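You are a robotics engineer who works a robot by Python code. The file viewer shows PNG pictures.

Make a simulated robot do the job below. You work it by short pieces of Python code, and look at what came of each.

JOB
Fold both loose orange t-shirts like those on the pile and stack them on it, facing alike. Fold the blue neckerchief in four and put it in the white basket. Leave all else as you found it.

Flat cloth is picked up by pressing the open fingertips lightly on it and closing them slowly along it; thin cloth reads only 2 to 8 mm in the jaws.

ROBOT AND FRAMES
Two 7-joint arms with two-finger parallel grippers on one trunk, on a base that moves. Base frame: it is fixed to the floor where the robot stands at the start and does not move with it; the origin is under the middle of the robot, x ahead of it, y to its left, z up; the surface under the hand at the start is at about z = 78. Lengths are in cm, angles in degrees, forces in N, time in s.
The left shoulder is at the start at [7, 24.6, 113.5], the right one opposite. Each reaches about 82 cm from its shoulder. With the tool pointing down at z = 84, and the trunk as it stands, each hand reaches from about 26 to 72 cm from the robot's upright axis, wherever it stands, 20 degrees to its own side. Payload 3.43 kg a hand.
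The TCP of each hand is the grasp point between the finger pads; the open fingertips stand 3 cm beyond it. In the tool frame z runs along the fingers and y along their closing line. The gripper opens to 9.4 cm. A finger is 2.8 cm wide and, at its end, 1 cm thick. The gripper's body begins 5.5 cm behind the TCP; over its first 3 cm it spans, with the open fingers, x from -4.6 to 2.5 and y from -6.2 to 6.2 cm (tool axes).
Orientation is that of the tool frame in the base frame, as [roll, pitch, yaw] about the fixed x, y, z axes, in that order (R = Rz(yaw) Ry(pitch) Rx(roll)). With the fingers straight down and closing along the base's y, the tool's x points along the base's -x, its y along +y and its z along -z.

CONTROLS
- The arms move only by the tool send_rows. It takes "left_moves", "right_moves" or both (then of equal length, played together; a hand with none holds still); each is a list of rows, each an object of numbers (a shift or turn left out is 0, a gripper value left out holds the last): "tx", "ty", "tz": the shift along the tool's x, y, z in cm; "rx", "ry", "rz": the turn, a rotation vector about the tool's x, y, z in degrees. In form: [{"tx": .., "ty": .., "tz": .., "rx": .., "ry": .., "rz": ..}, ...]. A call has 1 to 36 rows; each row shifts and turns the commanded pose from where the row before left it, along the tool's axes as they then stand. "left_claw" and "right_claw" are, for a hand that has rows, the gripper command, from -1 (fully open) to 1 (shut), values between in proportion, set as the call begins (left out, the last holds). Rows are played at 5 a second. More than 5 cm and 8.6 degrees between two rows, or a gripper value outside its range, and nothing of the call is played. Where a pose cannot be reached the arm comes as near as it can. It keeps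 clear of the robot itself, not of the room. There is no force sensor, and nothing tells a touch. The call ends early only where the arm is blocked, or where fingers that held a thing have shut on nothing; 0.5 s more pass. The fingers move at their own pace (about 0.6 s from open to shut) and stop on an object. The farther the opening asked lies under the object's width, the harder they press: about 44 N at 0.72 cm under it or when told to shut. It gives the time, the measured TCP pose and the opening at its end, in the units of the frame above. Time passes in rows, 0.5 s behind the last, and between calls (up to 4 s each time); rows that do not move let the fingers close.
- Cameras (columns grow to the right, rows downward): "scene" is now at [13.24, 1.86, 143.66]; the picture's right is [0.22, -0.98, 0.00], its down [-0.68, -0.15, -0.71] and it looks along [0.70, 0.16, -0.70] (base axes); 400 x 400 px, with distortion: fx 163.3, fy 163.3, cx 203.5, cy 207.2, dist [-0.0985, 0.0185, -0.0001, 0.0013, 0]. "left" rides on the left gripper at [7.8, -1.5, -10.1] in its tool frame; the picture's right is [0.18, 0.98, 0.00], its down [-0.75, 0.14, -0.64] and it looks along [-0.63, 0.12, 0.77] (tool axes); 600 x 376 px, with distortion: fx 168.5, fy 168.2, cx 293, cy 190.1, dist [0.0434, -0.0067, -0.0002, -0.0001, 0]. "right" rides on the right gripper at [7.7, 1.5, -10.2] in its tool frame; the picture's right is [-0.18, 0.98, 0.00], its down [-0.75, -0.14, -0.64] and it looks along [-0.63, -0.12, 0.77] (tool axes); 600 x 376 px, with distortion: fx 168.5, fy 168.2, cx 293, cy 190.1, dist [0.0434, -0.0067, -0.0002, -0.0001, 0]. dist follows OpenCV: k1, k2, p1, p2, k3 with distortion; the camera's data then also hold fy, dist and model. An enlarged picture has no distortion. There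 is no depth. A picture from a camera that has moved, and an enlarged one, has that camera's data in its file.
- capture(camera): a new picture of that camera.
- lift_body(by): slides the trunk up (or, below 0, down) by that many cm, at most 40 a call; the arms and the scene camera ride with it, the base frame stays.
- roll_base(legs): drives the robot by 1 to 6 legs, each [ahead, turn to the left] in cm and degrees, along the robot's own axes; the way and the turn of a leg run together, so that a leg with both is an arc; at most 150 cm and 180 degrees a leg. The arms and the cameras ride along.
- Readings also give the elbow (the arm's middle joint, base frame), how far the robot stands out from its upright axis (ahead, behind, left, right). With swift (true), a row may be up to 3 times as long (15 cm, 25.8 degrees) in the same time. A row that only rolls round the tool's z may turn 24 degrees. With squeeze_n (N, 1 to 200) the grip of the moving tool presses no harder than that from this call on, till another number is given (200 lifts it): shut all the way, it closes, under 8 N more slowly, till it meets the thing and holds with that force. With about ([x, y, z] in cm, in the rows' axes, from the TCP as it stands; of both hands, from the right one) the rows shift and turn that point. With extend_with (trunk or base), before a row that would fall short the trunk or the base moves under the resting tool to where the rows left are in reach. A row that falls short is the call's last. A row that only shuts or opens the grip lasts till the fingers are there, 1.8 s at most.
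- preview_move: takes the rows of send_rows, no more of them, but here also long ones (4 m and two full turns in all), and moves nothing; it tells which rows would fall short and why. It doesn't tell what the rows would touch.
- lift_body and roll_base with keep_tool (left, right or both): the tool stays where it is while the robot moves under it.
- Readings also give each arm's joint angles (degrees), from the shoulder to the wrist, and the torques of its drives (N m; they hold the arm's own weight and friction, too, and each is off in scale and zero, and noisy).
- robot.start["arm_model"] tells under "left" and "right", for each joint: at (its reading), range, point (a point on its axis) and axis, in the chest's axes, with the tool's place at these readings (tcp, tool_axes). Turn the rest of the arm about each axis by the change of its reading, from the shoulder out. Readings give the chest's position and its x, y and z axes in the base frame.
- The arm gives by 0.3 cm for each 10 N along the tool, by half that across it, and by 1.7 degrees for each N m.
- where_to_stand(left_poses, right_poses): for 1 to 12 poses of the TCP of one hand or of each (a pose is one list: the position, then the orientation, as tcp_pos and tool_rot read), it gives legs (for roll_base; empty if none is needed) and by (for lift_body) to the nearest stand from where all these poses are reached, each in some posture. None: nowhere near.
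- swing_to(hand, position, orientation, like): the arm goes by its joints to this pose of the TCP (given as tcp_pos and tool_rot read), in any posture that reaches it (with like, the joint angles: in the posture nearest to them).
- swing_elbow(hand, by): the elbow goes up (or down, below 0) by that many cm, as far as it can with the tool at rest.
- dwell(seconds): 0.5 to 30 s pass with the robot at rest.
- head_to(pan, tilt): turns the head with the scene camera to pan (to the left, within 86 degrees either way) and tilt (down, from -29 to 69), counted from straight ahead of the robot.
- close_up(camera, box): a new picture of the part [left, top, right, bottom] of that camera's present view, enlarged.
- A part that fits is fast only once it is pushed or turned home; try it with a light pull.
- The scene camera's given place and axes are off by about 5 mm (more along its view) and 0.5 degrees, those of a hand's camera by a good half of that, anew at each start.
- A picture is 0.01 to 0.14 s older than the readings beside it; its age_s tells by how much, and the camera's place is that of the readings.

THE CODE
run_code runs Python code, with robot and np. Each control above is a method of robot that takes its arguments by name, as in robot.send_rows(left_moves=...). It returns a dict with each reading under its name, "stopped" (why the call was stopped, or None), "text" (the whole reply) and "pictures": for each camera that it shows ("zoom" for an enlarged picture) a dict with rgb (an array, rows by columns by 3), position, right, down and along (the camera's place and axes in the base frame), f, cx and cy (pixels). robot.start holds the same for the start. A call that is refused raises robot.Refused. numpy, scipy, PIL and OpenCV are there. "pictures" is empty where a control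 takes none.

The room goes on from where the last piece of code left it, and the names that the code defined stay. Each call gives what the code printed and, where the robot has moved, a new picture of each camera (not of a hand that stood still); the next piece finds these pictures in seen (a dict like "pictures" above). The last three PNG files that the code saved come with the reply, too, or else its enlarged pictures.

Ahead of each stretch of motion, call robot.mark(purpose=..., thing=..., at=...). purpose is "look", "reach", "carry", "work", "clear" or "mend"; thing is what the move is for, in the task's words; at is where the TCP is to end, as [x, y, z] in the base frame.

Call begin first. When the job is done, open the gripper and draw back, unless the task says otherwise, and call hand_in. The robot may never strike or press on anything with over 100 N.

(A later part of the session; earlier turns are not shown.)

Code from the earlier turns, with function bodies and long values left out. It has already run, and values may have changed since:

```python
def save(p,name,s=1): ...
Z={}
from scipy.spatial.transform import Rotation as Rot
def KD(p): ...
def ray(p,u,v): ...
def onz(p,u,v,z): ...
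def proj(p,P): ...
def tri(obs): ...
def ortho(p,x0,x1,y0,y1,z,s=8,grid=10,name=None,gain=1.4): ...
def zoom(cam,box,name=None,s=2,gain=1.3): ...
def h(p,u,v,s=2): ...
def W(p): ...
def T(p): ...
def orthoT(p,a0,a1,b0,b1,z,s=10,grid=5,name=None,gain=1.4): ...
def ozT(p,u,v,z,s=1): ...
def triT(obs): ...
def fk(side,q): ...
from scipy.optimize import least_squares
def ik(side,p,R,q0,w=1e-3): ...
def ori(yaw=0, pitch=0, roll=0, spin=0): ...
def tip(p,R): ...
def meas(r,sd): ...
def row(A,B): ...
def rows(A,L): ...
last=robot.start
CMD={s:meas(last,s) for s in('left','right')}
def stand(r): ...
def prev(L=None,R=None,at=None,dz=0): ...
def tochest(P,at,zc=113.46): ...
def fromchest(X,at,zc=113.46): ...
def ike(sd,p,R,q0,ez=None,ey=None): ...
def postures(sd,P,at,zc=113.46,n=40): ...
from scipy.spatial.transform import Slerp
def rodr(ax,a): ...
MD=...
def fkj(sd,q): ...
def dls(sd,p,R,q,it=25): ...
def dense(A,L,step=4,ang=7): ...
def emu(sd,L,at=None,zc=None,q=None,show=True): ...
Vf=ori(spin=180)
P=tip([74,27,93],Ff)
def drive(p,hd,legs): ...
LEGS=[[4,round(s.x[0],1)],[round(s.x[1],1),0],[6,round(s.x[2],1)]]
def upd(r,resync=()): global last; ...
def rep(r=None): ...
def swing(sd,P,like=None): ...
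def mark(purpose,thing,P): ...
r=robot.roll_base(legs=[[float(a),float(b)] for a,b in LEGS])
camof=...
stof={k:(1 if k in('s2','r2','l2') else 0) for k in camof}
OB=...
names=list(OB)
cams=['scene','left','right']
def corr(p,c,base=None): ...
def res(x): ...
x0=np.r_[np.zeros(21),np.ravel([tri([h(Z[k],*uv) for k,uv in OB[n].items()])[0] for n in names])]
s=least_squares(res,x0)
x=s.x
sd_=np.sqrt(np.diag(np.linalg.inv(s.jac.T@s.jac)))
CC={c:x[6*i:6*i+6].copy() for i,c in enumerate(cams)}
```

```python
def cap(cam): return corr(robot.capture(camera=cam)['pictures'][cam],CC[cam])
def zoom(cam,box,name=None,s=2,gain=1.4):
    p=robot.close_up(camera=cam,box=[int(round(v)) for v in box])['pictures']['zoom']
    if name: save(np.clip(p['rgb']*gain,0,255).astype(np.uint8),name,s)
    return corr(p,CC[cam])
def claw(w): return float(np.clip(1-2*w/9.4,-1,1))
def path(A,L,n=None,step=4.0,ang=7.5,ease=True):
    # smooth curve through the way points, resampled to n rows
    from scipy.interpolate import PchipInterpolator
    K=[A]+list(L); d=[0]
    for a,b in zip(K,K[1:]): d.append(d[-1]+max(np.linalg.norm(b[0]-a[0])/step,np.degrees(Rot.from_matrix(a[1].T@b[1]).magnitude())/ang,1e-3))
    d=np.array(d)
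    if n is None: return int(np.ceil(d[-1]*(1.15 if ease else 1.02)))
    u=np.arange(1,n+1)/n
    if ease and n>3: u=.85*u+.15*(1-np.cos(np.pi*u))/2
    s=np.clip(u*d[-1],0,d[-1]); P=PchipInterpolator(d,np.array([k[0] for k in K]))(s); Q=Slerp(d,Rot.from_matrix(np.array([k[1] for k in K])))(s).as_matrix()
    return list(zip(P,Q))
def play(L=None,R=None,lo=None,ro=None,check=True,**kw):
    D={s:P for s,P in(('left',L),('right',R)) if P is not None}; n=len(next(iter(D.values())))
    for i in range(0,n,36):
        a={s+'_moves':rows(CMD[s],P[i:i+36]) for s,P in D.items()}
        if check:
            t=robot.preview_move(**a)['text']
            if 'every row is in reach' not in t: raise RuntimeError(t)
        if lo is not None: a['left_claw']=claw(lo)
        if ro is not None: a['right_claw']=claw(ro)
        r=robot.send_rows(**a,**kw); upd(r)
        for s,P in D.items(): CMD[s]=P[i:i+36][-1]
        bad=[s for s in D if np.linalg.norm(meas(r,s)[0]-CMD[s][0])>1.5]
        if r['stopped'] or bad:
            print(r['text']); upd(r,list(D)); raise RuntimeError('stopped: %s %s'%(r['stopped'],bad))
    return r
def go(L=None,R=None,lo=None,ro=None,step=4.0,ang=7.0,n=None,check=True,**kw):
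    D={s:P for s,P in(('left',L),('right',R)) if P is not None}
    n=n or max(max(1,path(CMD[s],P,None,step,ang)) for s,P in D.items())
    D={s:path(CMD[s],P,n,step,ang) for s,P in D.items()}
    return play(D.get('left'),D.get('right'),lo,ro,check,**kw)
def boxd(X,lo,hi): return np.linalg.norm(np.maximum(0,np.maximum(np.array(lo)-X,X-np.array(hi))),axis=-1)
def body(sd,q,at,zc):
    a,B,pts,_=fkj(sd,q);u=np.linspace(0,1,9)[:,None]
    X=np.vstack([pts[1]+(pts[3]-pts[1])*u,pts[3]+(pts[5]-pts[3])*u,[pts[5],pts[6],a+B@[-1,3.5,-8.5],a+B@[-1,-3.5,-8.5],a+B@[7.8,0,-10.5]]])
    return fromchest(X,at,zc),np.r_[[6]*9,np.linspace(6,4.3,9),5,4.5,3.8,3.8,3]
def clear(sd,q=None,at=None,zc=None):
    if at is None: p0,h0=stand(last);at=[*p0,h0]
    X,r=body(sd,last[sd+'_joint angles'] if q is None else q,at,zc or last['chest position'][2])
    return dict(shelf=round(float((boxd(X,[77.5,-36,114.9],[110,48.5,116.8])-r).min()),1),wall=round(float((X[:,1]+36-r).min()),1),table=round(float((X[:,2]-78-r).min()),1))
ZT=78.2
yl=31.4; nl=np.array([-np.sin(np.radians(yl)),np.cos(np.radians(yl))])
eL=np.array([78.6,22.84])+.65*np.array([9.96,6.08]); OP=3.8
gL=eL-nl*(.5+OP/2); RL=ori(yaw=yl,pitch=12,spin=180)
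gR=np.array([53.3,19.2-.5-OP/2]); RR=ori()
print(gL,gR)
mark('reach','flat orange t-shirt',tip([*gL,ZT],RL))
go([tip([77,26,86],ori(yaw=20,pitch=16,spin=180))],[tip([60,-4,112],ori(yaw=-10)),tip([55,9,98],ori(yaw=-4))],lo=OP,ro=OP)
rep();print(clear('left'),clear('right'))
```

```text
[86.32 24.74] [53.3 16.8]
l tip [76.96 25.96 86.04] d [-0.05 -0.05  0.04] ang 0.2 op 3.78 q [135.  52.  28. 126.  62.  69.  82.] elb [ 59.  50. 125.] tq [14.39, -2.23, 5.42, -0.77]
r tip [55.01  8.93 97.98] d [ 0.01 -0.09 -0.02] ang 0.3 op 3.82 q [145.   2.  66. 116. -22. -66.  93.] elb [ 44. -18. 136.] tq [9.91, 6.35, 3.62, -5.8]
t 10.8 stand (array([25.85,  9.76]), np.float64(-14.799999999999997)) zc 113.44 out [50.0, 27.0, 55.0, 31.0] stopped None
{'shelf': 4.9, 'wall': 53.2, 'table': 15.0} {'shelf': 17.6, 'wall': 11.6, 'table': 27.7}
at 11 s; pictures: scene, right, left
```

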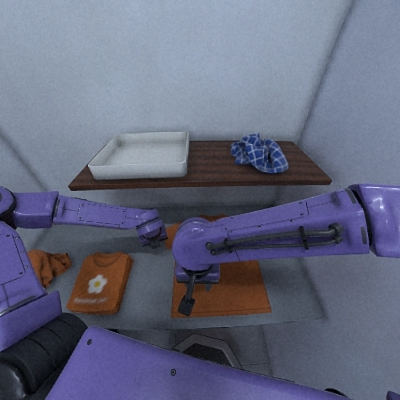

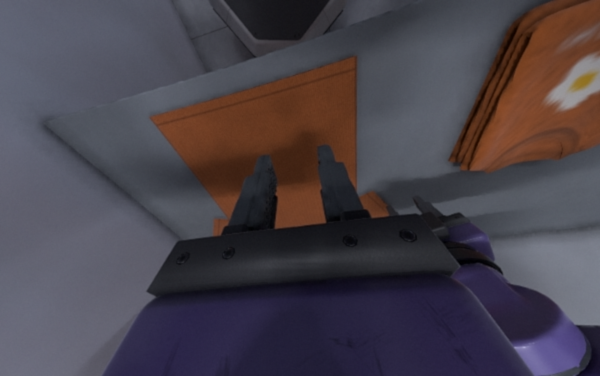

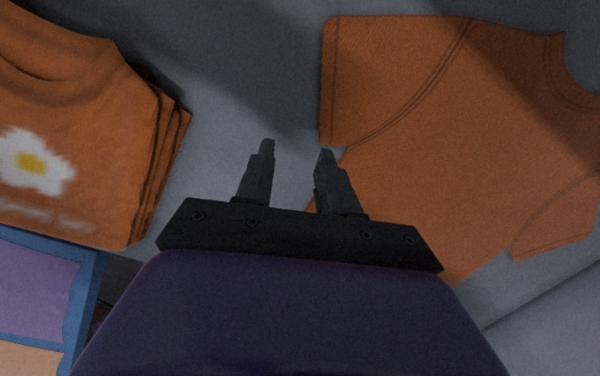

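```python
def emu(sd,L,at=None,zc=None,q=None,show=True):
    if at is None: p0,h0=stand(last);at=[*p0,h0]
    if zc is None: zc=last['chest position'][2]
    if q is None:q=last[sd+'_joint angles']
    a,B,_,_=fkj(sd,q);M=Rot.from_euler('z',at[2],degrees=True).as_matrix();A=(fromchest(a,at,zc),M@B)
    for B in L:
        em=0;cl={}
        for P in dense(A,[B],2,5):
            q,e,pts=dls(sd,*tochest(P,at,zc),q);em=max(em,e)
            for k,v in clear(sd,q,at,zc).items():cl[k]=min(cl.get(k,99),v)
        if show:print('  ',sd[0],np.round(B[0]+3*B[1][:,2]),np.round(q),'elb',np.round(fromchest(pts[3],at,zc)),'err',round(em,1),cl)
        A=B
    return q
for zc in(113.44,103):
    print(zc)
    emu('left',[CMD['left'],tip([*gL,ZT+2],RL),tip([*gL,ZT],RL),tip([86.5,12,ZT+8],ori(yaw=0,pitch=22,roll=10,spin=180)),tip([87,-1.5,ZT+2],ori(yaw=-20,pitch=15,roll=30,spin=180))],zc=zc)
    emu('right',[CMD['right'],tip([*gR,ZT],RR),tip([53.3,6,ZT+2],ori(roll=35))],zc=zc)
```

```text
113.44
   l [77. 26. 86.] [136.  53.  27. 126.  62.  69.  81.] elb [ 59.  50. 125.] err 0.0 {'shelf': 4.9, 'wall': 53.5, 'table': 15.0}
   l [86. 25. 80.] [114.  42.  37.  97.  75.  63.  79.] elb [ 65.  44. 121.] err 0.0 {'shelf': 0.3, 'wall': 52.2, 'table': 9.4}
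   l [86. 25. 78.] [111.  41.  38.  95.  75.  61.  80.] elb [ 65.  43. 120.] err 0.0 {'shelf': 1.2, 'wall': 52.2, 'table': 7.4}
   l [86. 12. 86.] [118.  20.  42.  95.  72.  69.  67.] elb [ 66.  33. 125.] err 0.0 {'shelf': -0.7, 'wall': 38.8, 'table': 8.3}
   l [87. -2. 80.] [ 96. -17.  38.  47.  78.  87.  34.] elb [ 63.  15. 114.] err 0.0 {'shelf': -0.5, 'wall': 20.8, 'table': 6.1}
   r [55.  9. 98.] [145.   1.  66. 116. -21. -66.  93.] elb [ 44. -18. 137.] err 0.0 {'shelf': 17.7, 'wall': 12.0, 'table': 27.7}
   r [53. 17. 78.] [106. -20.  61. 101. -62. -63. 115.] elb [ 54. -11. 119.] err 0.0 {'shelf': 17.3, 'wall': 13.1, 'table': 7.9}
   r [53.  6. 80.] [102.  29.  50. 129. -93. -26.  89.] elb [ 49. -34. 117.] err 0.0 {'shelf': 17.1, 'wall': -4.1, 'table': 5.8}
103
   l [77. 26. 86.] [153.  55.  29. 127.  73.  82.  67.] elb [ 55.  51. 118.] err 0.0 {'shelf': 4.9, 'wall': 53.2, 'table': 6.3}
   l [86. 25. 80.] [129.  43.  36. 101.  81.  75.  69.] elb [ 62.  45. 115.] err 0.0 {'shelf': 3.2, 'wall': 52.2, 'table': 9.4}
   l [86. 25. 78.] [127.  43.  36. 100.  80.  72.  71.] elb [ 62.  45. 114.] err 0.0 {'shelf': 4.2, 'wall': 52.2, 'table': 7.4}
   l [86. 12. 86.] [131.  22.  44.  96.  80.  78.  55.] elb [ 63.  35. 119.] err 0.0 {'shelf': 1.3, 'wall': 38.8, 'table': 8.3}
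   l [87. -2. 80.] [111. -14.  41.  56.  82.  93.  29.] elb [ 62.  17. 111.] err 0.0 {'shelf': 1.5, 'wall': 20.8, 'table': 6.1}
   r [55.  9. 98.] [152.   7.  73. 108.  -6. -85.  95.] elb [ 40. -20. 128.] err 0.0 {'shelf': 17.4, 'wall': 9.9, 'table': 19.0}
   r [53. 17. 78.] [132. -18.  67. 106. -36. -59. 102.] elb [ 49. -10. 120.] err 0.0 {'shelf': 17.7, 'wall': 10.7, 'table': 7.9}
   r [53.  6. 80.] [121.  32.  54. 137. -61. -29.  76.] elb [ 45. -35. 115.] err 0.0 {'shelf': 21.3, 'wall': -4.5, 'table': 5.8}
at 11 s; pictures: none, as the robot has not moved
```

```python
def atnow(): p0,h0=stand(last);return [*p0,h0]
def swivel(sd,q,dz,zc=None):
    # posture after the elbow has gone dz up, tool at rest
    q=np.array(q,float);p,R,pts,J=fkj(sd,q);z1=pts[3][2]+dz;lo,hi=MD[sd][5].T
    for i in range(200):
        _,_,pts,J=fkj(sd,q);n=np.linalg.svd(J)[2][-1];g=(fkj(sd,q+n)[2][3][2]-pts[3][2])
        if abs(z1-pts[3][2])<.3 or abs(g)<.01:break
        q2=dls(sd,p,R,q+1.5*n*np.sign(g*(z1-pts[3][2])))[0]
        if np.any(q2<lo+3) or np.any(q2>hi-3):break
        q=q2
    return q
gR2=np.array([86,-22.8])
for zc in(113.44,105,98):
    print('ZC',zc)
    q=emu('left',[CMD['left']],zc=zc,show=False);q=swivel('left',q,-10)
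    q=emu('left',[tip([*gL,ZT],RL),tip([86.5,12,ZT+8],ori(yaw=0,pitch=22,roll=10,spin=180)),tip([87,-1.5,ZT+2],ori(yaw=-20,pitch=15,roll=20,spin=180)),tip([65,0,86],Vf),tip([53.3,-14.7,ZT],Vf),tip([53.3,-4,ZT+2],ori(roll=-20,spin=180)),tip([93,8,ZT],ori(pitch=25,spin=180)),tip([75,8,ZT+12],ori(pitch=25,spin=180))],zc=zc,q=q)
    q=emu('right',[CMD['right'],tip([*gR,ZT],RR),tip([53.3,6,ZT+2],ori(roll=10)),tip([56,4,ZT+6],ori())],zc=zc);q=swivel('right',q,20)
    q=emu('right',[tip([70,-15,ZT+5],ori(yaw=-20,pitch=22)),tip([*gR2,ZT],ori(yaw=-31,pitch=22)),tip([86,-9,ZT+8],ori(pitch=32)),tip([86,3,ZT+3],ori(yaw=15,pitch=28,roll=-10)),tip([93,-6,ZT],ori(pitch=30)),tip([75,-6,ZT+12],ori(pitch=30)),tip([54,-6,ZT+3],ori(pitch=0))],zc=zc,q=q)
```

```text
ZC 113.44
   l [86. 25. 78.] [90. 52. 68. 95. 52. 81. 71.] elb [ 64.  47. 112.] err 0.0 {'shelf': 4.6, 'wall': 52.2, 'table': 7.4}
   l [86. 12. 86.] [101.  32.  65.  95.  47.  91.  57.] elb [ 67.  38. 117.] err 0.0 {'shelf': 0.6, 'wall': 38.8, 'table': 8.3}
   l [87. -2. 80.] [90. -0. 64. 58. 53. 91. 34.] elb [ 66.  22. 112.] err 0.0 {'shelf': 0.7, 'wall': 24.3, 'table': 7.4}
   l [65.  0. 86.] [ 92.  23.  79. 108.  59.  96.  71.] elb [ 68.  33. 114.] err 0.0 {'shelf': 3.4, 'wall': 24.8, 'table': 8.2}
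   l [ 53. -15.  78.] [ 80. -11.  76.  84.  53.  93.  85.] elb [ 63.  17. 108.] err 0.0 {'shelf': 3.6, 'wall': 14.0, 'table': 7.9}
   l [53. -4. 80.] [ 77.  24.  76. 125.  37.  76. 101.] elb [ 67.  34. 107.] err 0.0 {'shelf': 7.1, 'wall': 16.5, 'table': 8.0}
   l [93.  8. 78.] [87. 26. 69. 76. 47. 70. 57.] elb [ 68.  35. 111.] err 0.0 {'shelf': 3.7, 'wall': 29.2, 'table': 6.4}
   l [75.  8. 90.] [106.  37.  69. 121.  42.  93.  74.] elb [ 66.  40. 119.] err 0.0 {'shelf': 2.9, 'wall': 36.7, 'table': 7.5}
   r [55.  9. 98.] [145.   1.  66. 116. -21. -66.  93.] elb [ 44. -18. 137.] err 0.0 {'shelf': 17.7, 'wall': 12.0, 'table': 27.7}
   r [53. 17. 78.] [106. -20.  61. 101. -62. -63. 115.] elb [ 54. -11. 119.] err 0.0 {'shelf': 17.3, 'wall': 13.1, 'table': 7.9}
   r [53.  6. 80.] [110.   8.  55. 125. -78. -50. 109.] elb [ 53. -25. 122.] err 0.0 {'shelf': 17.2, 'wall': 5.3, 'table': 8.1}
   r [56.  4. 84.] [117.   6.  59. 120. -60. -63. 104.] elb [ 52. -23. 125.] err 0.0 {'shelf': 18.2, 'wall': 5.8, 'table': 10.7}
   r [ 70. -15.  83.] [143. -20.  13. 118. -52.  -4.  83.] elb [ 47. -10. 133.] err 0.0 {'shelf': 14.0, 'wall': 14.2, 'table': 11.8}
   r [ 86. -23.  78.] [110.  -2.  17.  69. -42. -34.  72.] elb [ 54. -21. 121.] err 0.0 {'shelf': 6.3, 'wall': 8.1, 'table': 6.8}
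   r [86. -9. 86.] [127. -10.  21.  88. -58. -17.  65.] elb [ 51. -16. 128.] err 0.0 {'shelf': 4.8, 'wall': 9.3, 'table': 7.5}
   r [86.  3. 81.] [112. -19.  34.  71. -66. -38.  70.] elb [ 54. -12. 121.] err 0.0 {'shelf': 5.2, 'wall': 14.2, 'table': 8.3}
   r [93. -6. 78.] [ 97.  -9.  36.  51. -61. -36.  56.] elb [ 55. -17. 114.] err 0.0 {'shelf': 6.8, 'wall': 12.8, 'table': 5.0}
   r [75. -6. 90.] [146.  -9.  28. 114. -77. -17.  93.] elb [ 45. -15. 136.] err 0.0 {'shelf': 6.1, 'wall': 12.1, 'table': 6.1}
   r [54. -6. 81.] [137.   1.  34. 132. -59. -29.  83.] elb [ 47. -20. 133.] err 0.0 {'shelf': 10.7, 'wall': 9.9, 'table': 10.9}
ZC 105
   l [86. 25. 78.] [101.  55.  68. 100.  54.  91.  65.] elb [ 63.  48. 107.] err 0.0 {'shelf': 4.9, 'wall': 52.2, 'table': 7.4}
   l [86. 12. 86.] [110.  33.  68.  97.  51.  99.  49.] elb [ 66.  39. 113.] err 0.0 {'shelf': 2.3, 'wall': 38.8, 'table': 8.3}
   l [87. -2. 80.] [100.   3.  66.  64.  56.  98.  29.] elb [ 66.  23. 109.] err 0.0 {'shelf': 2.6, 'wall': 24.3, 'table': 7.4}
   l [65.  0. 86.] [100.  24.  85. 109.  66. 104.  67.] elb [ 68.  33. 110.] err 0.0 {'shelf': 4.9, 'wall': 24.8, 'table': 8.2}
   l [ 53. -15.  78.] [ 90. -10.  82.  89.  60.  99.  83.] elb [ 64.  17. 105.] err 0.0 {'shelf': 5.3, 'wall': 14.0, 'table': 7.9}
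   l [53. -4. 80.] [ 85.  24.  86. 130.  48.  84.  98.] elb [ 68.  34. 102.] err 0.0 {'shelf': 9.2, 'wall': 16.5, 'table': 8.0}
   l [93.  8. 78.] [94. 29. 73. 82. 49. 79. 51.] elb [ 68.  36. 106.] err 0.0 {'shelf': 6.7, 'wall': 29.2, 'table': 6.4}
   l [75.  8. 90.] [113.  39.  76. 121.  49. 102.  65.] elb [ 65.  41. 114.] err 0.0 {'shelf': 5.3, 'wall': 36.7, 'table': 7.5}
   r [55.  9. 98.] [150.   6.  72. 110.  -9. -81.  94.] elb [ 41. -20. 130.] err 0.0 {'shelf': 17.4, 'wall': 10.1, 'table': 21.0}
   r [53. 17. 78.] [130. -20.  65. 106. -38. -56. 102.] elb [ 50.  -9. 121.] err 0.0 {'shelf': 17.7, 'wall': 11.0, 'table': 7.9}
   r [53.  6. 80.] [133.   8.  57. 129. -51. -44.  93.] elb [ 48. -23. 124.] err 0.0 {'shelf': 21.2, 'wall': 7.1, 'table': 8.1}
   r [56.  4. 84.] [137.   7.  60. 122. -37. -61.  91.] elb [ 46. -22. 125.] err 0.0 {'shelf': 18.2, 'wall': 7.3, 'table': 10.7}
   r [ 70. -15.  83.] [158. -16.  16. 121.  -5. -16.  40.] elb [ 41. -11. 130.] err 0.0 {'shelf': 14.0, 'wall': 14.2, 'table': 11.8}
   r [ 86. -23.  78.] [125. -14.   2.  75.   0. -34.  45.] elb [ 52. -15. 119.] err 0.0 {'shelf': 7.4, 'wall': 8.1, 'table': 6.8}
   r [86. -9. 86.] [141. -15.  18.  90. -10. -20.  27.] elb [ 48. -13. 125.] err 0.0 {'shelf': 5.5, 'wall': 9.6, 'table': 7.5}
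   r [86.  3. 81.] [126. -20.  34.  76. -46. -39.  58.] elb [ 51. -11. 119.] err 0.0 {'shelf': 5.9, 'wall': 14.2, 'table': 8.3}
   r [93. -6. 78.] [111.  -9.  32.  60. -44. -37.  50.] elb [ 54. -17. 113.] err 0.0 {'shelf': 7.8, 'wall': 13.3, 'table': 5.0}
   r [75. -6. 90.] [156.  -1.  33. 114. -46. -27.  65.] elb [ 41. -17. 130.] err 0.0 {'shelf': 7.1, 'wall': 12.6, 'table': 6.1}
   r [54. -6. 81.] [153.   8.  38. 135. -32. -40.  65.] elb [ 41. -22. 130.] err 0.0 {'shelf': 10.7, 'wall': 8.3, 'table': 10.9}
ZC 98
   l [86. 25. 78.] [107.  56.  72. 101.  55. 102.  58.] elb [ 62.  49. 102.] err 0.0 {'shelf': 4.9, 'wall': 52.2, 'table': 7.4}
   l [86. 12. 86.] [115.  34.  72.  95.  53. 107.  41.] elb [ 65.  39. 108.] err 0.0 {'shelf': 3.6, 'wall': 38.8, 'table': 8.3}
   l [87. -2. 80.] [106.   4.  69.  65.  56. 105.  23.] elb [ 66.  24. 105.] err 0.0 {'shelf': 4.3, 'wall': 24.3, 'table': 7.4}
   l [65.  0. 86.] [106.  23.  91. 106.  69. 113.  61.] elb [ 67.  33. 106.] err 0.0 {'shelf': 6.6, 'wall': 24.8, 'table': 8.2}
   l [ 53. -15.  78.] [ 97. -10.  89.  89.  63. 106.  80.] elb [ 64.  17. 101.] err 0.0 {'shelf': 8.2, 'wall': 14.0, 'table': 7.9}
   l [53. -4. 80.] [ 89.  24.  96. 130.  55.  93.  94.] elb [68. 34. 98.] err 0.0 {'shelf': 12.4, 'wall': 16.5, 'table': 8.0}
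   l [93.  8. 78.] [98. 31. 79. 83. 48. 89. 44.] elb [ 67.  37. 101.] err 0.0 {'shelf': 10.0, 'wall': 29.2, 'table': 6.4}
   l [75.  8. 90.] [117.  39.  84. 117.  52. 111.  55.] elb [ 64.  42. 109.] err 0.0 {'shelf': 5.5, 'wall': 36.7, 'table': 7.5}
   r [55.  9. 98.] [154.   8.  74. 102.   1. -94.  96.] elb [ 39. -20. 124.] err 0.0 {'shelf': 17.5, 'wall': 9.7, 'table': 14.0}
   r [53. 17. 78.] [143. -16.  69. 106. -22. -61.  94.] elb [ 46. -10. 119.] err 0.0 {'shelf': 17.7, 'wall': 10.3, 'table': 7.9}
   r [53.  6. 80.] [144.  12.  61. 129. -31. -51.  84.] elb [ 43. -24. 120.] err 0.0 {'shelf': 22.5, 'wall': 6.1, 'table': 8.1}
   r [56.  4. 84.] [147.  10.  62. 120. -21. -69.  85.] elb [ 42. -22. 122.] err 0.0 {'shelf': 18.2, 'wall': 6.5, 'table': 10.7}
   r [ 70. -15.  83.] [165.  -2.  21. 120. -21. -32.  58.] elb [ 37. -16. 125.] err 0.0 {'shelf': 14.0, 'wall': 13.3, 'table': 11.8}
   r [ 86. -23.  78.] [132.  -4.  13.  77. -16. -45.  58.] elb [ 50. -19. 115.] err 0.0 {'shelf': 8.8, 'wall': 8.1, 'table': 6.8}
   r [86. -9. 86.] [144.  -4.  28.  88. -26. -34.  41.] elb [ 46. -18. 120.] err 0.0 {'shelf': 5.5, 'wall': 9.6, 'table': 7.5}
   r [86.  3. 81.] [136. -19.  35.  76. -32. -43.  49.] elb [ 49. -10. 116.] err 0.0 {'shelf': 6.1, 'wall': 13.7, 'table': 8.3}
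   r [93. -6. 78.] [121. -10.  30.  62. -30. -41.  44.] elb [ 53. -16. 110.] err 0.0 {'shelf': 9.0, 'wall': 14.1, 'table': 5.0}
   r [75. -6. 90.] [163.   2.  34. 111. -28. -37.  53.] elb [ 37. -18. 125.] err 0.0 {'shelf': 7.2, 'wall': 11.8, 'table': 6.1}
   r [54. -6. 81.] [165.  12.  40. 135. -13. -52.  56.] elb [ 34. -22. 125.] err 0.0 {'shelf': 10.7, 'wall': 7.8, 'table': 10.9}
at 11 s; pictures: none, as the robot has not moved
```

```python
upd(robot.swing_elbow(hand='left',by=-17)); rep()
emu('left',[tip([*gL,ZT+1.5],RL)])
go([tip([84,25,82],RL),tip([*gL,ZT+1.4],RL)],[tip([53.5,15.5,85],RR),tip([*gR,ZT+1.4],RR)])
rep();print(clear('left'),clear('right'))
def view(cam,C,r,name=None,s=2,gain=1.5):
    p=cap(cam); C=np.array(C,float)
    uv=proj(p,[W(C+[i*r,j*r,0]) for i in(-1,0,1) for j in(-1,0,1)]); uv=uv[uv[:,0]>-999]; H_,W_=p['rgb'].shape[:2]
    lo=np.maximum(uv.min(0),0);hi=np.minimum(uv.max(0),[W_,H_])
    return zoom(cam,[lo[0],lo[1],hi[0],hi[1]],name,s,gain)
Z['l3']=view('left',[*gL,ZT],7,'a.png');Z['r3']=view('right',[*gR,ZT],7,'b.png')
```

```text
l tip [76.98 25.97 85.96] d [-0.03 -0.03 -0.04] ang 0.2 op 3.78 q [ 62.  69. 108. 126.  27. 108.  55.] elb [ 57.  54. 108.] tq [13.57, 2.83, 5.84, 3.35]
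r tip [55.03  8.99 97.96] d [ 0.03 -0.03 -0.04] ang 0.3 op 3.82 q [145.   1.  66. 116. -22. -66.  93.] elb [ 44. -18. 137.] tq [9.01, 5.58, 3.52, -5.8]
t 12.9 stand (array([25.85,  9.76]), np.float64(-14.799999999999997)) zc 113.55 out [50.0, 27.0, 58.0, 31.0] stopped None
   l [86. 25. 80.] [ 60.  53. 108.  96.  28. 103.  56.] elb [ 61.  48. 105.] err 0.0 {'shelf': 4.8, 'wall': 52.2, 'table': 8.9}
l tip [86.24 24.72 79.56] d [-0.07 -0.04 -0.03] ang 0.3 op 3.78 q [ 60.  53. 108.  96.  28. 104.  55.] elb [ 61.  48. 104.] tq [17.12, 3.64, 7.46, 3.8]
r tip [53.33 16.82 79.58] d [ 0.03  0.01 -0.02] ang 0.3 op 3.82 q [ 91. -11.  71. 103. -69. -84. 123.] elb [ 55. -15. 113.] tq [11.76, -0.4, 7.65, -0.71]
t 15.8 stand (array([25.85,  9.76]), np.float64(-14.799999999999997)) zc 113.37 out [59.0, 27.0, 53.0, 31.0] stopped None
{'shelf': 8.0, 'wall': 51.8, 'table': 8.8} {'shelf': 16.2, 'wall': 14.2, 'table': 9.3}
at 16 s; pictures: scene, right, left, a.png, b.png
```

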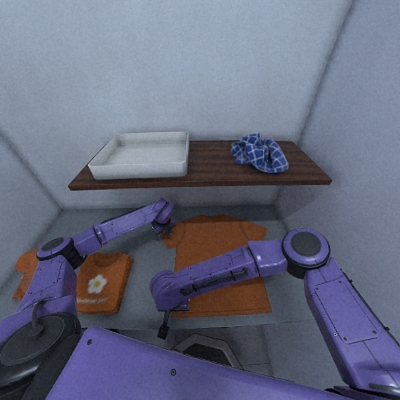

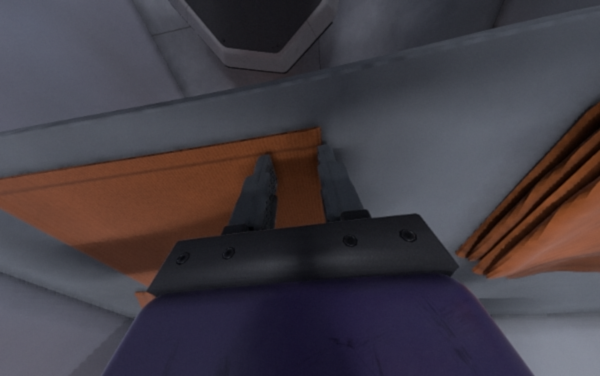

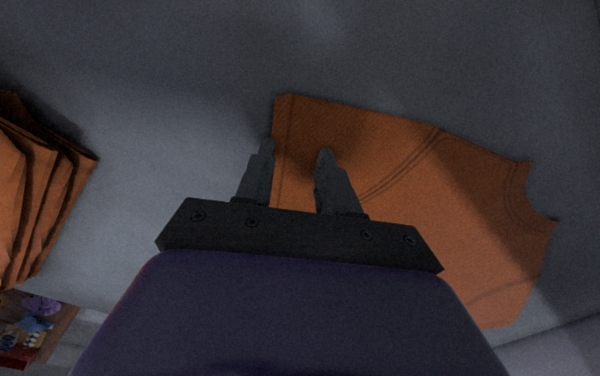

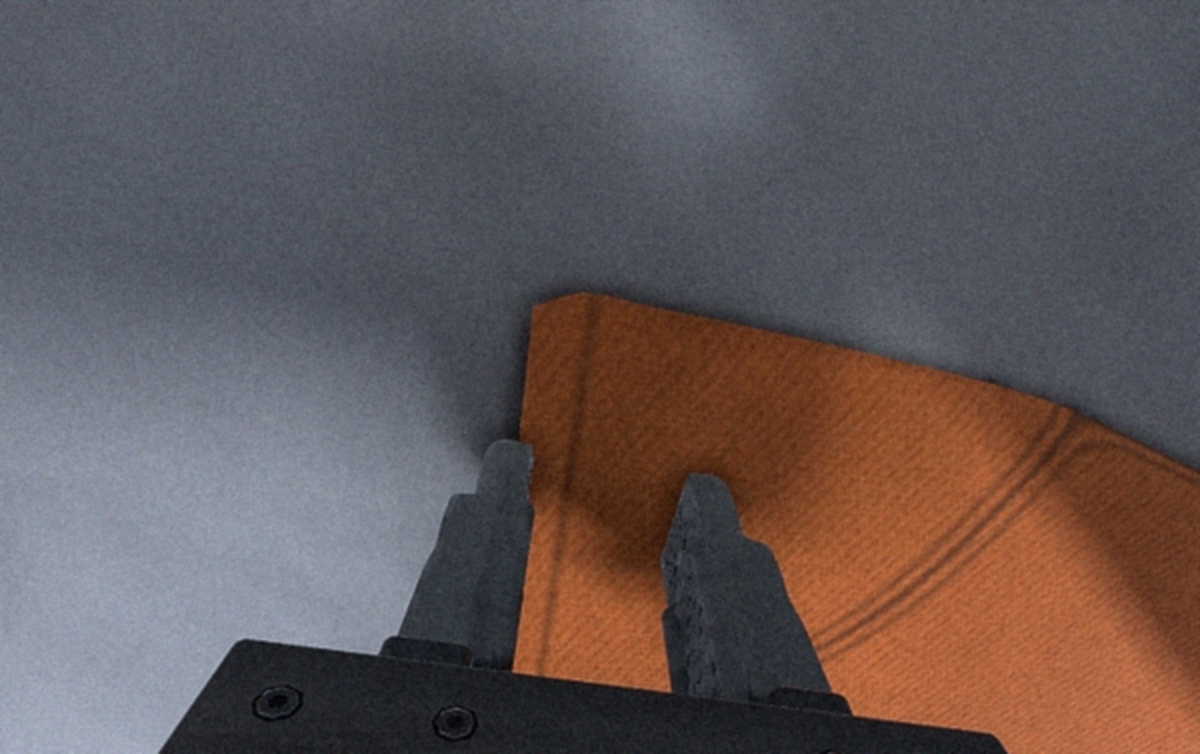

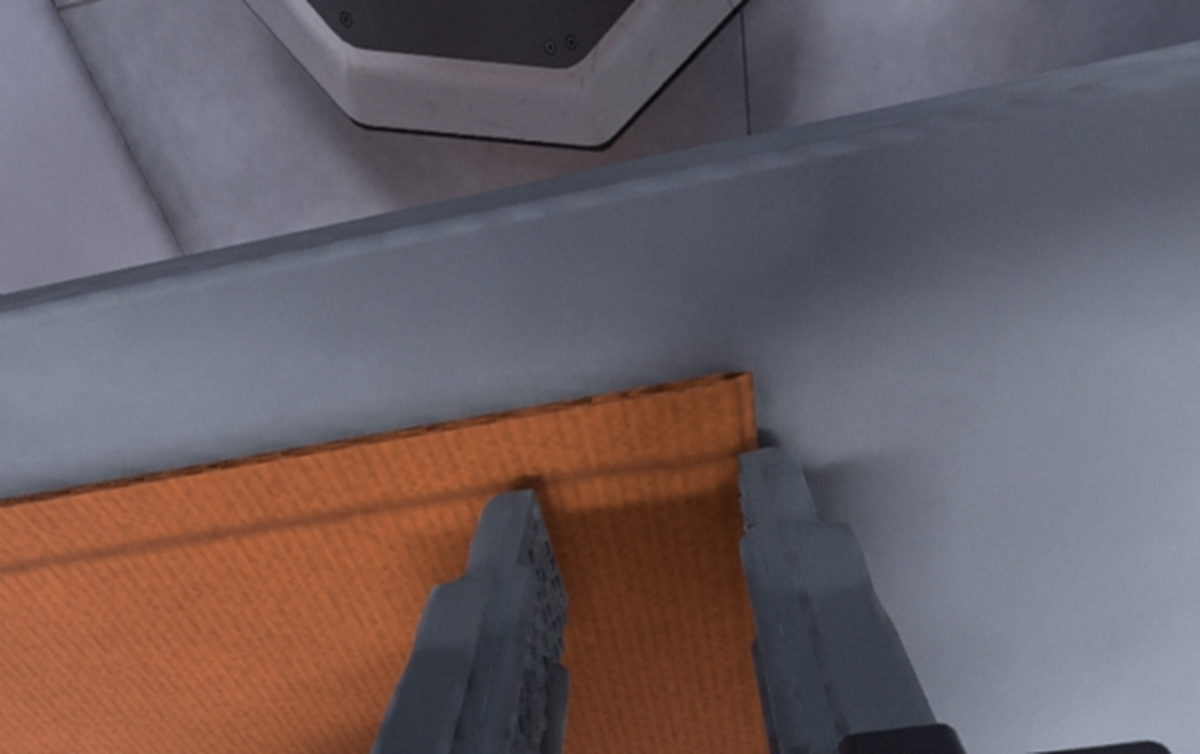

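```python
print(ozT(Z['r3'],752,372,78.4,2),ozT(Z['l3'],533,305,78.4,2))
print(triT([h(Z['r3'],752,372),h(corr(Z['s2'],CC['scene']),127,648),h(corr(Z['l1'],CC['left']),476,192)]))
print(triT([h(Z['l3'],533,305),h(corr(Z['l2'],CC['left']),425,82),h(corr(Z['r2'],CC['right']),1071,324)]))
for sd,k,pts in(('right','r3',[(532,490),(741,455)]),('left','l3',[(532,445),(690,475)])):
    p,R=meas(last,sd)
    for uv in pts:
        o,d=ray(*h(Z[k],*uv));o=R.T@(T(o)-p);d=R.T@T(d);print(sd,o+d*(3-o[2])/d[2])
tq=[[robot.capture(camera='scene').get(s+'_joint torques') for s in('left','right')] for i in range(3)];print(tq)
```

```text
[50.82 19.36 78.4 ] [88.61 29.01 78.4 ]
(array([50.8 , 19.24, 78.37]), [0.13, 0.12, 0.01])
(array([88.56, 28.97, 78.37]), [0.06, 0.07, 0.08])
right [ 1.44 -1.98  3.  ]
right [1.45 2.1  3.  ]
left [ 1.32 -2.    3.  ]
left [1.25 2.03 3.  ]
[[None, None], [None, None], [None, None]]
at 16 s; pictures: none, as the robot has not moved
```

```python
def force(sd,r0,r1):
    q=r1[sd+'_joint angles'];J=fkj(sd,q)[3][:3]/100
    dt=np.array(r1[sd+'_joint torques'])-np.array(r0[sd+'_joint torques'])
    return -np.linalg.lstsq(J.T,dt,rcond=None)[0]
r0=last
go([tip([*gL,78.3],RL)],[tip([*gR,78.05],RR)],n=2)
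rep();print(force('left',r0,last),force('right',r0,last))
```

```text
l tip [86.28 24.75 78.52] d [-0.04 -0.    0.22] ang 0.2 op 3.78 q [ 59.  52. 108.  95.  27. 102.  56.] elb [ 61.  48. 104.] tq [14.7, 2.88, 5.58, 3.18]
r tip [53.34 16.82 78.24] d [0.03 0.02 0.19] ang 0.2 op 3.82 q [ 90. -11.  69. 101. -71. -82. 122.] elb [ 55. -15. 112.] tq [9.65, -0.93, 6.0, -0.38]
t 16.6 stand (array([25.85,  9.76]), np.float64(-14.799999999999997)) zc 113.4 out [59.0, 27.0, 53.0, 31.0] stopped None
[-1.11  0.84  6.03] [ 1.52 -1.37  6.99]
at 17 s; pictures: scene, right, left
```

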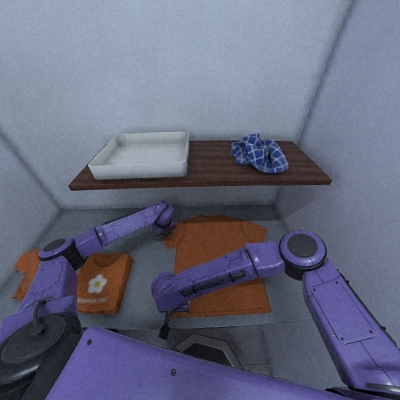

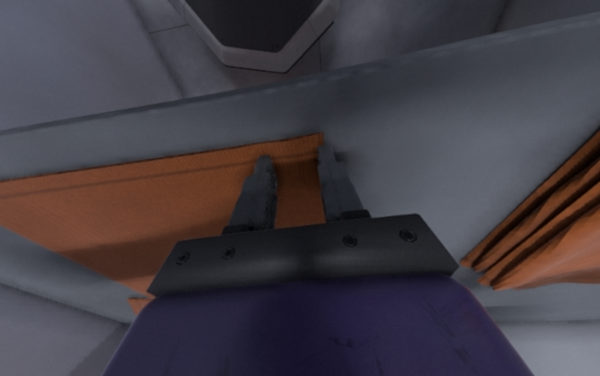

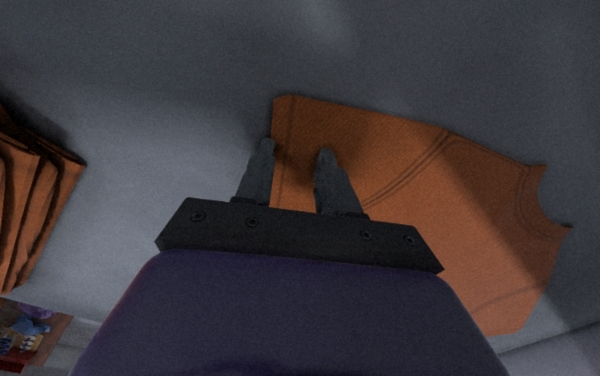

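```python
def sh(sd,d,R=None):
    p,Q=CMD[sd]; tp=p+3*Q[:,2]+np.array(d,float); return tip(tp,Q if R is None else R)
mark('work','flat orange t-shirt',CMD['left'])
dl=np.r_[-nl,0];dr=np.array([0,-1,0.])
go([sh('left',.5*dl)],[sh('right',.5*dr)],lo=2.6,ro=2.6,n=1,squeeze_n=20)
rep()
go([sh('left',.9*dl)],[sh('right',.9*dr)],lo=0,ro=0,n=2,squeeze_n=20)
rep()
view('left',[*gL,ZT],7,'a.png');view('right',[*gR,ZT],7,'b.png');
```

```text
l tip [86.49 24.28 78.52] d [-0.1  -0.04  0.22] ang 0.1 op 2.6 q [ 59.  51. 108.  94.  27. 102.  56.] elb [ 61.  48. 104.] tq [14.77, 3.07, 5.63, 3.94]
r tip [53.3  16.31 78.22] d [-0.01  0.02  0.17] ang 0.2 op 2.64 q [ 89. -10.  69. 102. -72. -83. 123.] elb [ 55. -15. 112.] tq [10.15, -0.67, 5.61, -0.68]
t 17.5 stand (array([25.85,  9.76]), np.float64(-14.799999999999997)) zc 113.55 out [59.0, 27.0, 53.0, 31.0] stopped None
l tip [86.97 23.5  78.53] d [-0.08 -0.05  0.23] ang 0.2 op 1.04 q [ 60.  50. 108.  92.  27. 102.  56.] elb [ 62.  47. 104.] tq [15.62, 3.08, 6.0, 3.37]
r tip [53.33 15.47 78.24] d [0.02 0.06 0.19] ang 0.3 op 1.08 q [ 90.  -8.  69. 104. -73. -82. 123.] elb [ 55. -16. 112.] tq [9.53, -0.3, 5.59, 0.2]
t 18.5 stand (array([25.85,  9.76]), np.float64(-14.799999999999997)) zc 113.54 out [60.0, 27.0, 52.0, 31.0] stopped None
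at 19 s; pictures: scene, right, left, a.png, b.png
```

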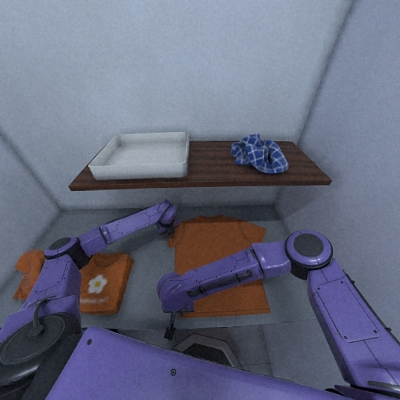

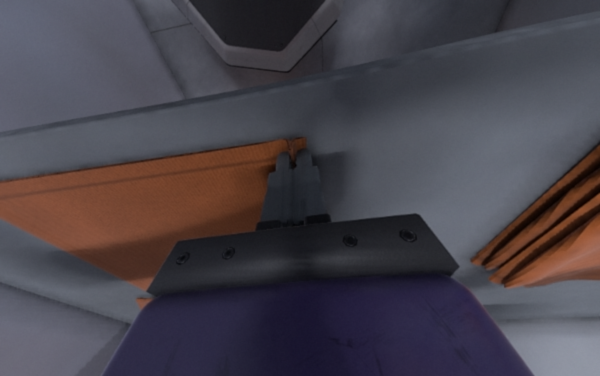

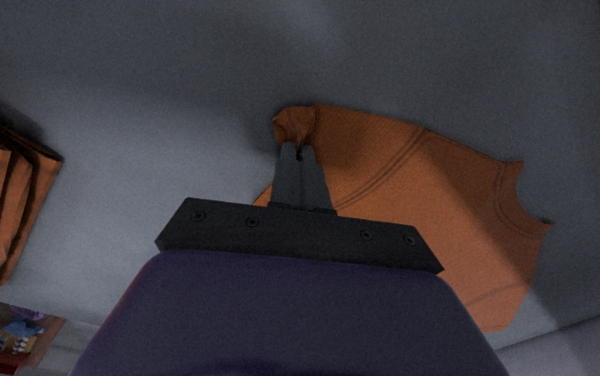

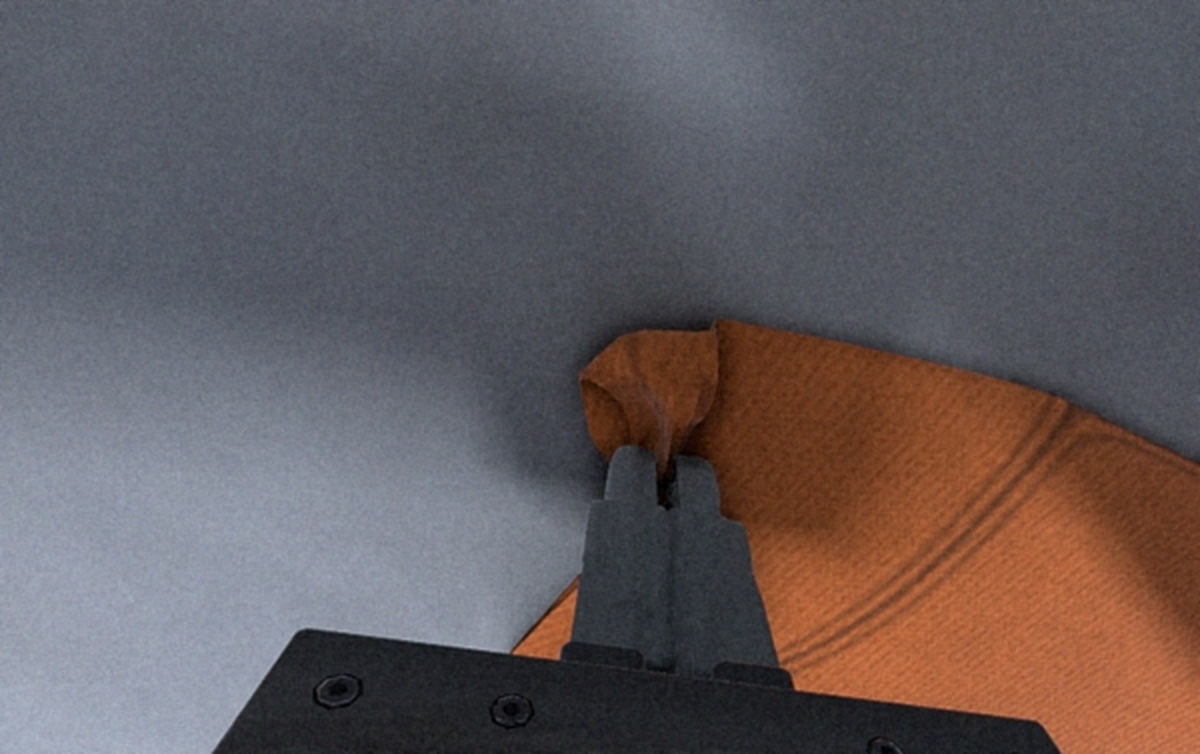

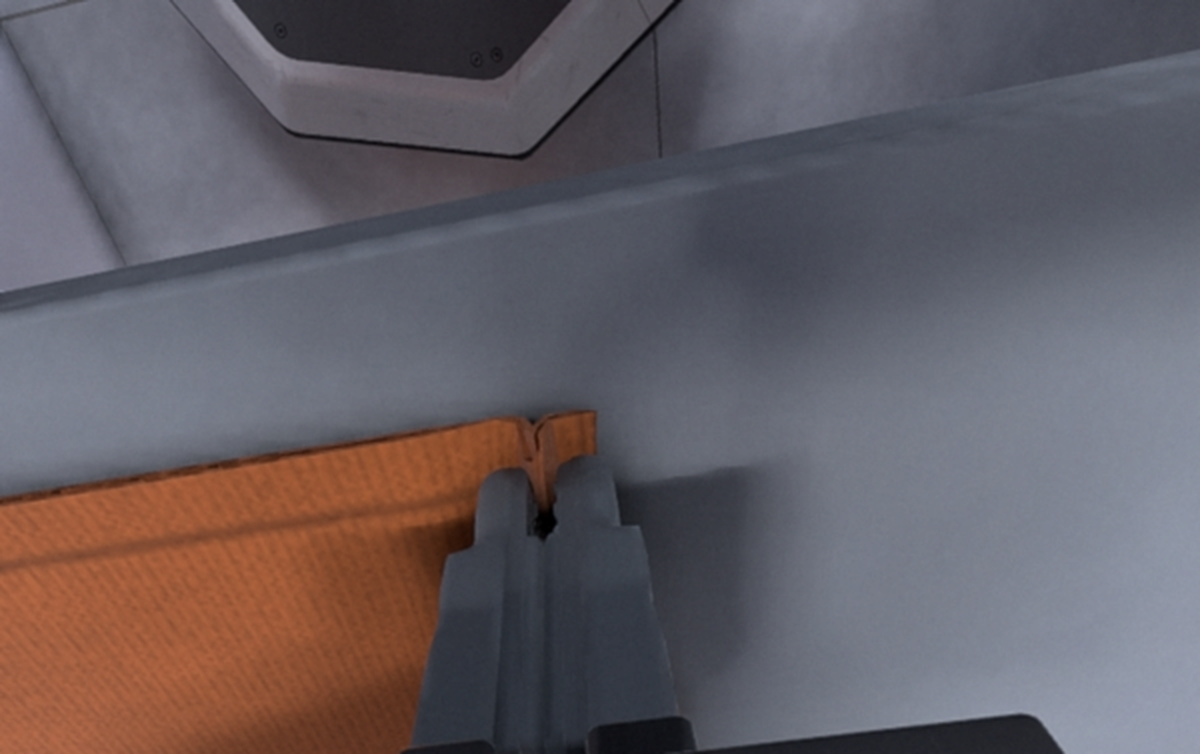

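```python
PL=[tip([87.1,20.5,83],ori(yaw=24,pitch=16,spin=180)),tip([87.2,10.6,86.5],ori(yaw=0,pitch=22,roll=8,spin=180)),tip([87.2,1.5,83.5],ori(yaw=-20,pitch=16,roll=20,spin=180)),tip([87.2,-2.0,80.0],ori(yaw=-28,pitch=12,roll=25,spin=180))]
PR=[tip([53.3,14.2,80.4],ori()),tip([53.3,10.6,82],ori()),tip([53.3,7.5,80.9],ori(roll=3)),tip([53.3,6.2,79.5],ori(roll=5))]
emu('left',PL);emu('right',PR)
def sync(A,K,counts):
    # rows through key poses, with a given number of rows between keys
    from scipy.interpolate import CubicSpline
    K=[A]+list(K);t=np.r_[0,np.cumsum(counts)];s=np.arange(1,t[-1]+1)
    from scipy.interpolate import PchipInterpolator
    P=PchipInterpolator(t,np.array([k[0]+3*k[1][:,2] for k in K]))(s);Q=Slerp(t,Rot.from_matrix(np.array([k[1] for k in K])))(s).as_matrix()
    return [tip(p,q) for p,q in zip(P,Q)]
print(robot.preview_move(left_moves=rows(CMD['left'],sync(CMD['left'],PL,[4,5,5,4])),right_moves=rows(CMD['right'],sync(CMD['right'],PR,[4,5,5,4])))['text'])
```

```text
l [87. 20. 83.] [ 66.  49. 106.  97.  24. 106.  52.] elb [ 63.  46. 106.] err 0.0 {'shelf': 5.7, 'wall': 47.8, 'table': 9.2}
   l [87. 11. 86.] [ 76.  34.  97.  93.  19. 111.  39.] elb [ 67.  39. 108.] err 0.0 {'shelf': 3.2, 'wall': 37.7, 'table': 12.4}
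   l [87.  2. 84.] [ 79.  12.  89.  70.  21. 111.  22.] elb [ 67.  27. 108.] err 0.0 {'shelf': 3.8, 'wall': 27.4, 'table': 10.7}
   l [87. -2. 80.] [ 76.  -1.  86.  53.  21. 107.  14.] elb [ 65.  21. 107.] err 0.0 {'shelf': 5.9, 'wall': 22.7, 'table': 6.7}
   r [53. 14. 80.] [ 92.  -6.  71. 107. -70. -84. 123.] elb [ 55. -17. 114.] err 0.0 {'shelf': 16.2, 'wall': 12.7, 'table': 9.0}
   r [53. 11. 82.] [ 95.   1.  71. 114. -69. -84. 123.] elb [ 55. -21. 115.] err 0.0 {'shelf': 16.3, 'wall': 9.0, 'table': 10.9}
   r [53.  8. 81.] [ 93.  10.  69. 120. -75. -80. 119.] elb [ 54. -25. 114.] err 0.0 {'shelf': 17.0, 'wall': 4.7, 'table': 10.4}
   r [53.  6. 80.] [ 91.  14.  68. 122. -80. -78. 117.] elb [ 53. -27. 113.] err 0.0 {'shelf': 18.5, 'wall': 2.7, 'table': 8.9}
every row is in reach
at 19 s; pictures: scene
```

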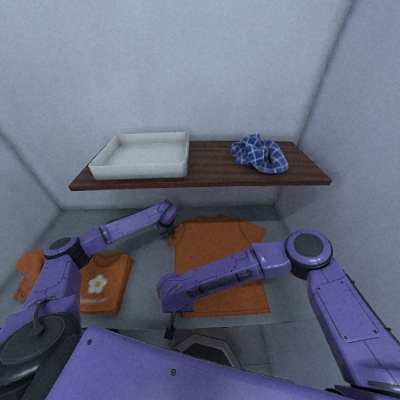

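```python
PR=[tip([53.3,14.2,80.4],ori()),tip([53.3,10.6,82],ori()),tip([53.3,7.5,80.9],ori()),tip([53.3,6.2,79.5],ori())]
mark('work','flat orange t-shirt',PL[-1])
play(sync(CMD['left'],PL,[4,5,5,4]),sync(CMD['right'],PR,[4,5,5,4]))
rep();print(clear('left'),clear('right'))
view('left',[85,2,ZT],12,'a.png');view('right',[54,7,ZT],9,'b.png');view('scene',[75,1,ZT],30,'c.png');
```

```text
l tip [87.18 -2.05 79.95] d [-0.03 -0.04 -0.05] ang 0.3 op 0.34 q [ 76.  -2.  85.  52.  22. 106.  14.] elb [ 65.  21. 107.] tq [22.54, -0.32, 4.5, 2.0]
r tip [53.38  6.22 79.48] d [ 0.06  0.03 -0.02] ang 0.4 op 0.42 q [ 94.   9.  67. 120. -76. -81. 120.] elb [ 54. -25. 114.] tq [12.01, 0.14, 6.71, 0.1]
t 23.1 stand (array([25.85,  9.76]), np.float64(-14.799999999999997)) zc 113.51 out [68.0, 27.0, 31.0, 34.0] stopped None
{'shelf': 7.8, 'wall': 22.4, 'table': 6.7} {'shelf': 17.6, 'wall': 4.9, 'table': 9.2}
at 23 s; pictures: scene, right, left, a.png, b.png, c.png
```

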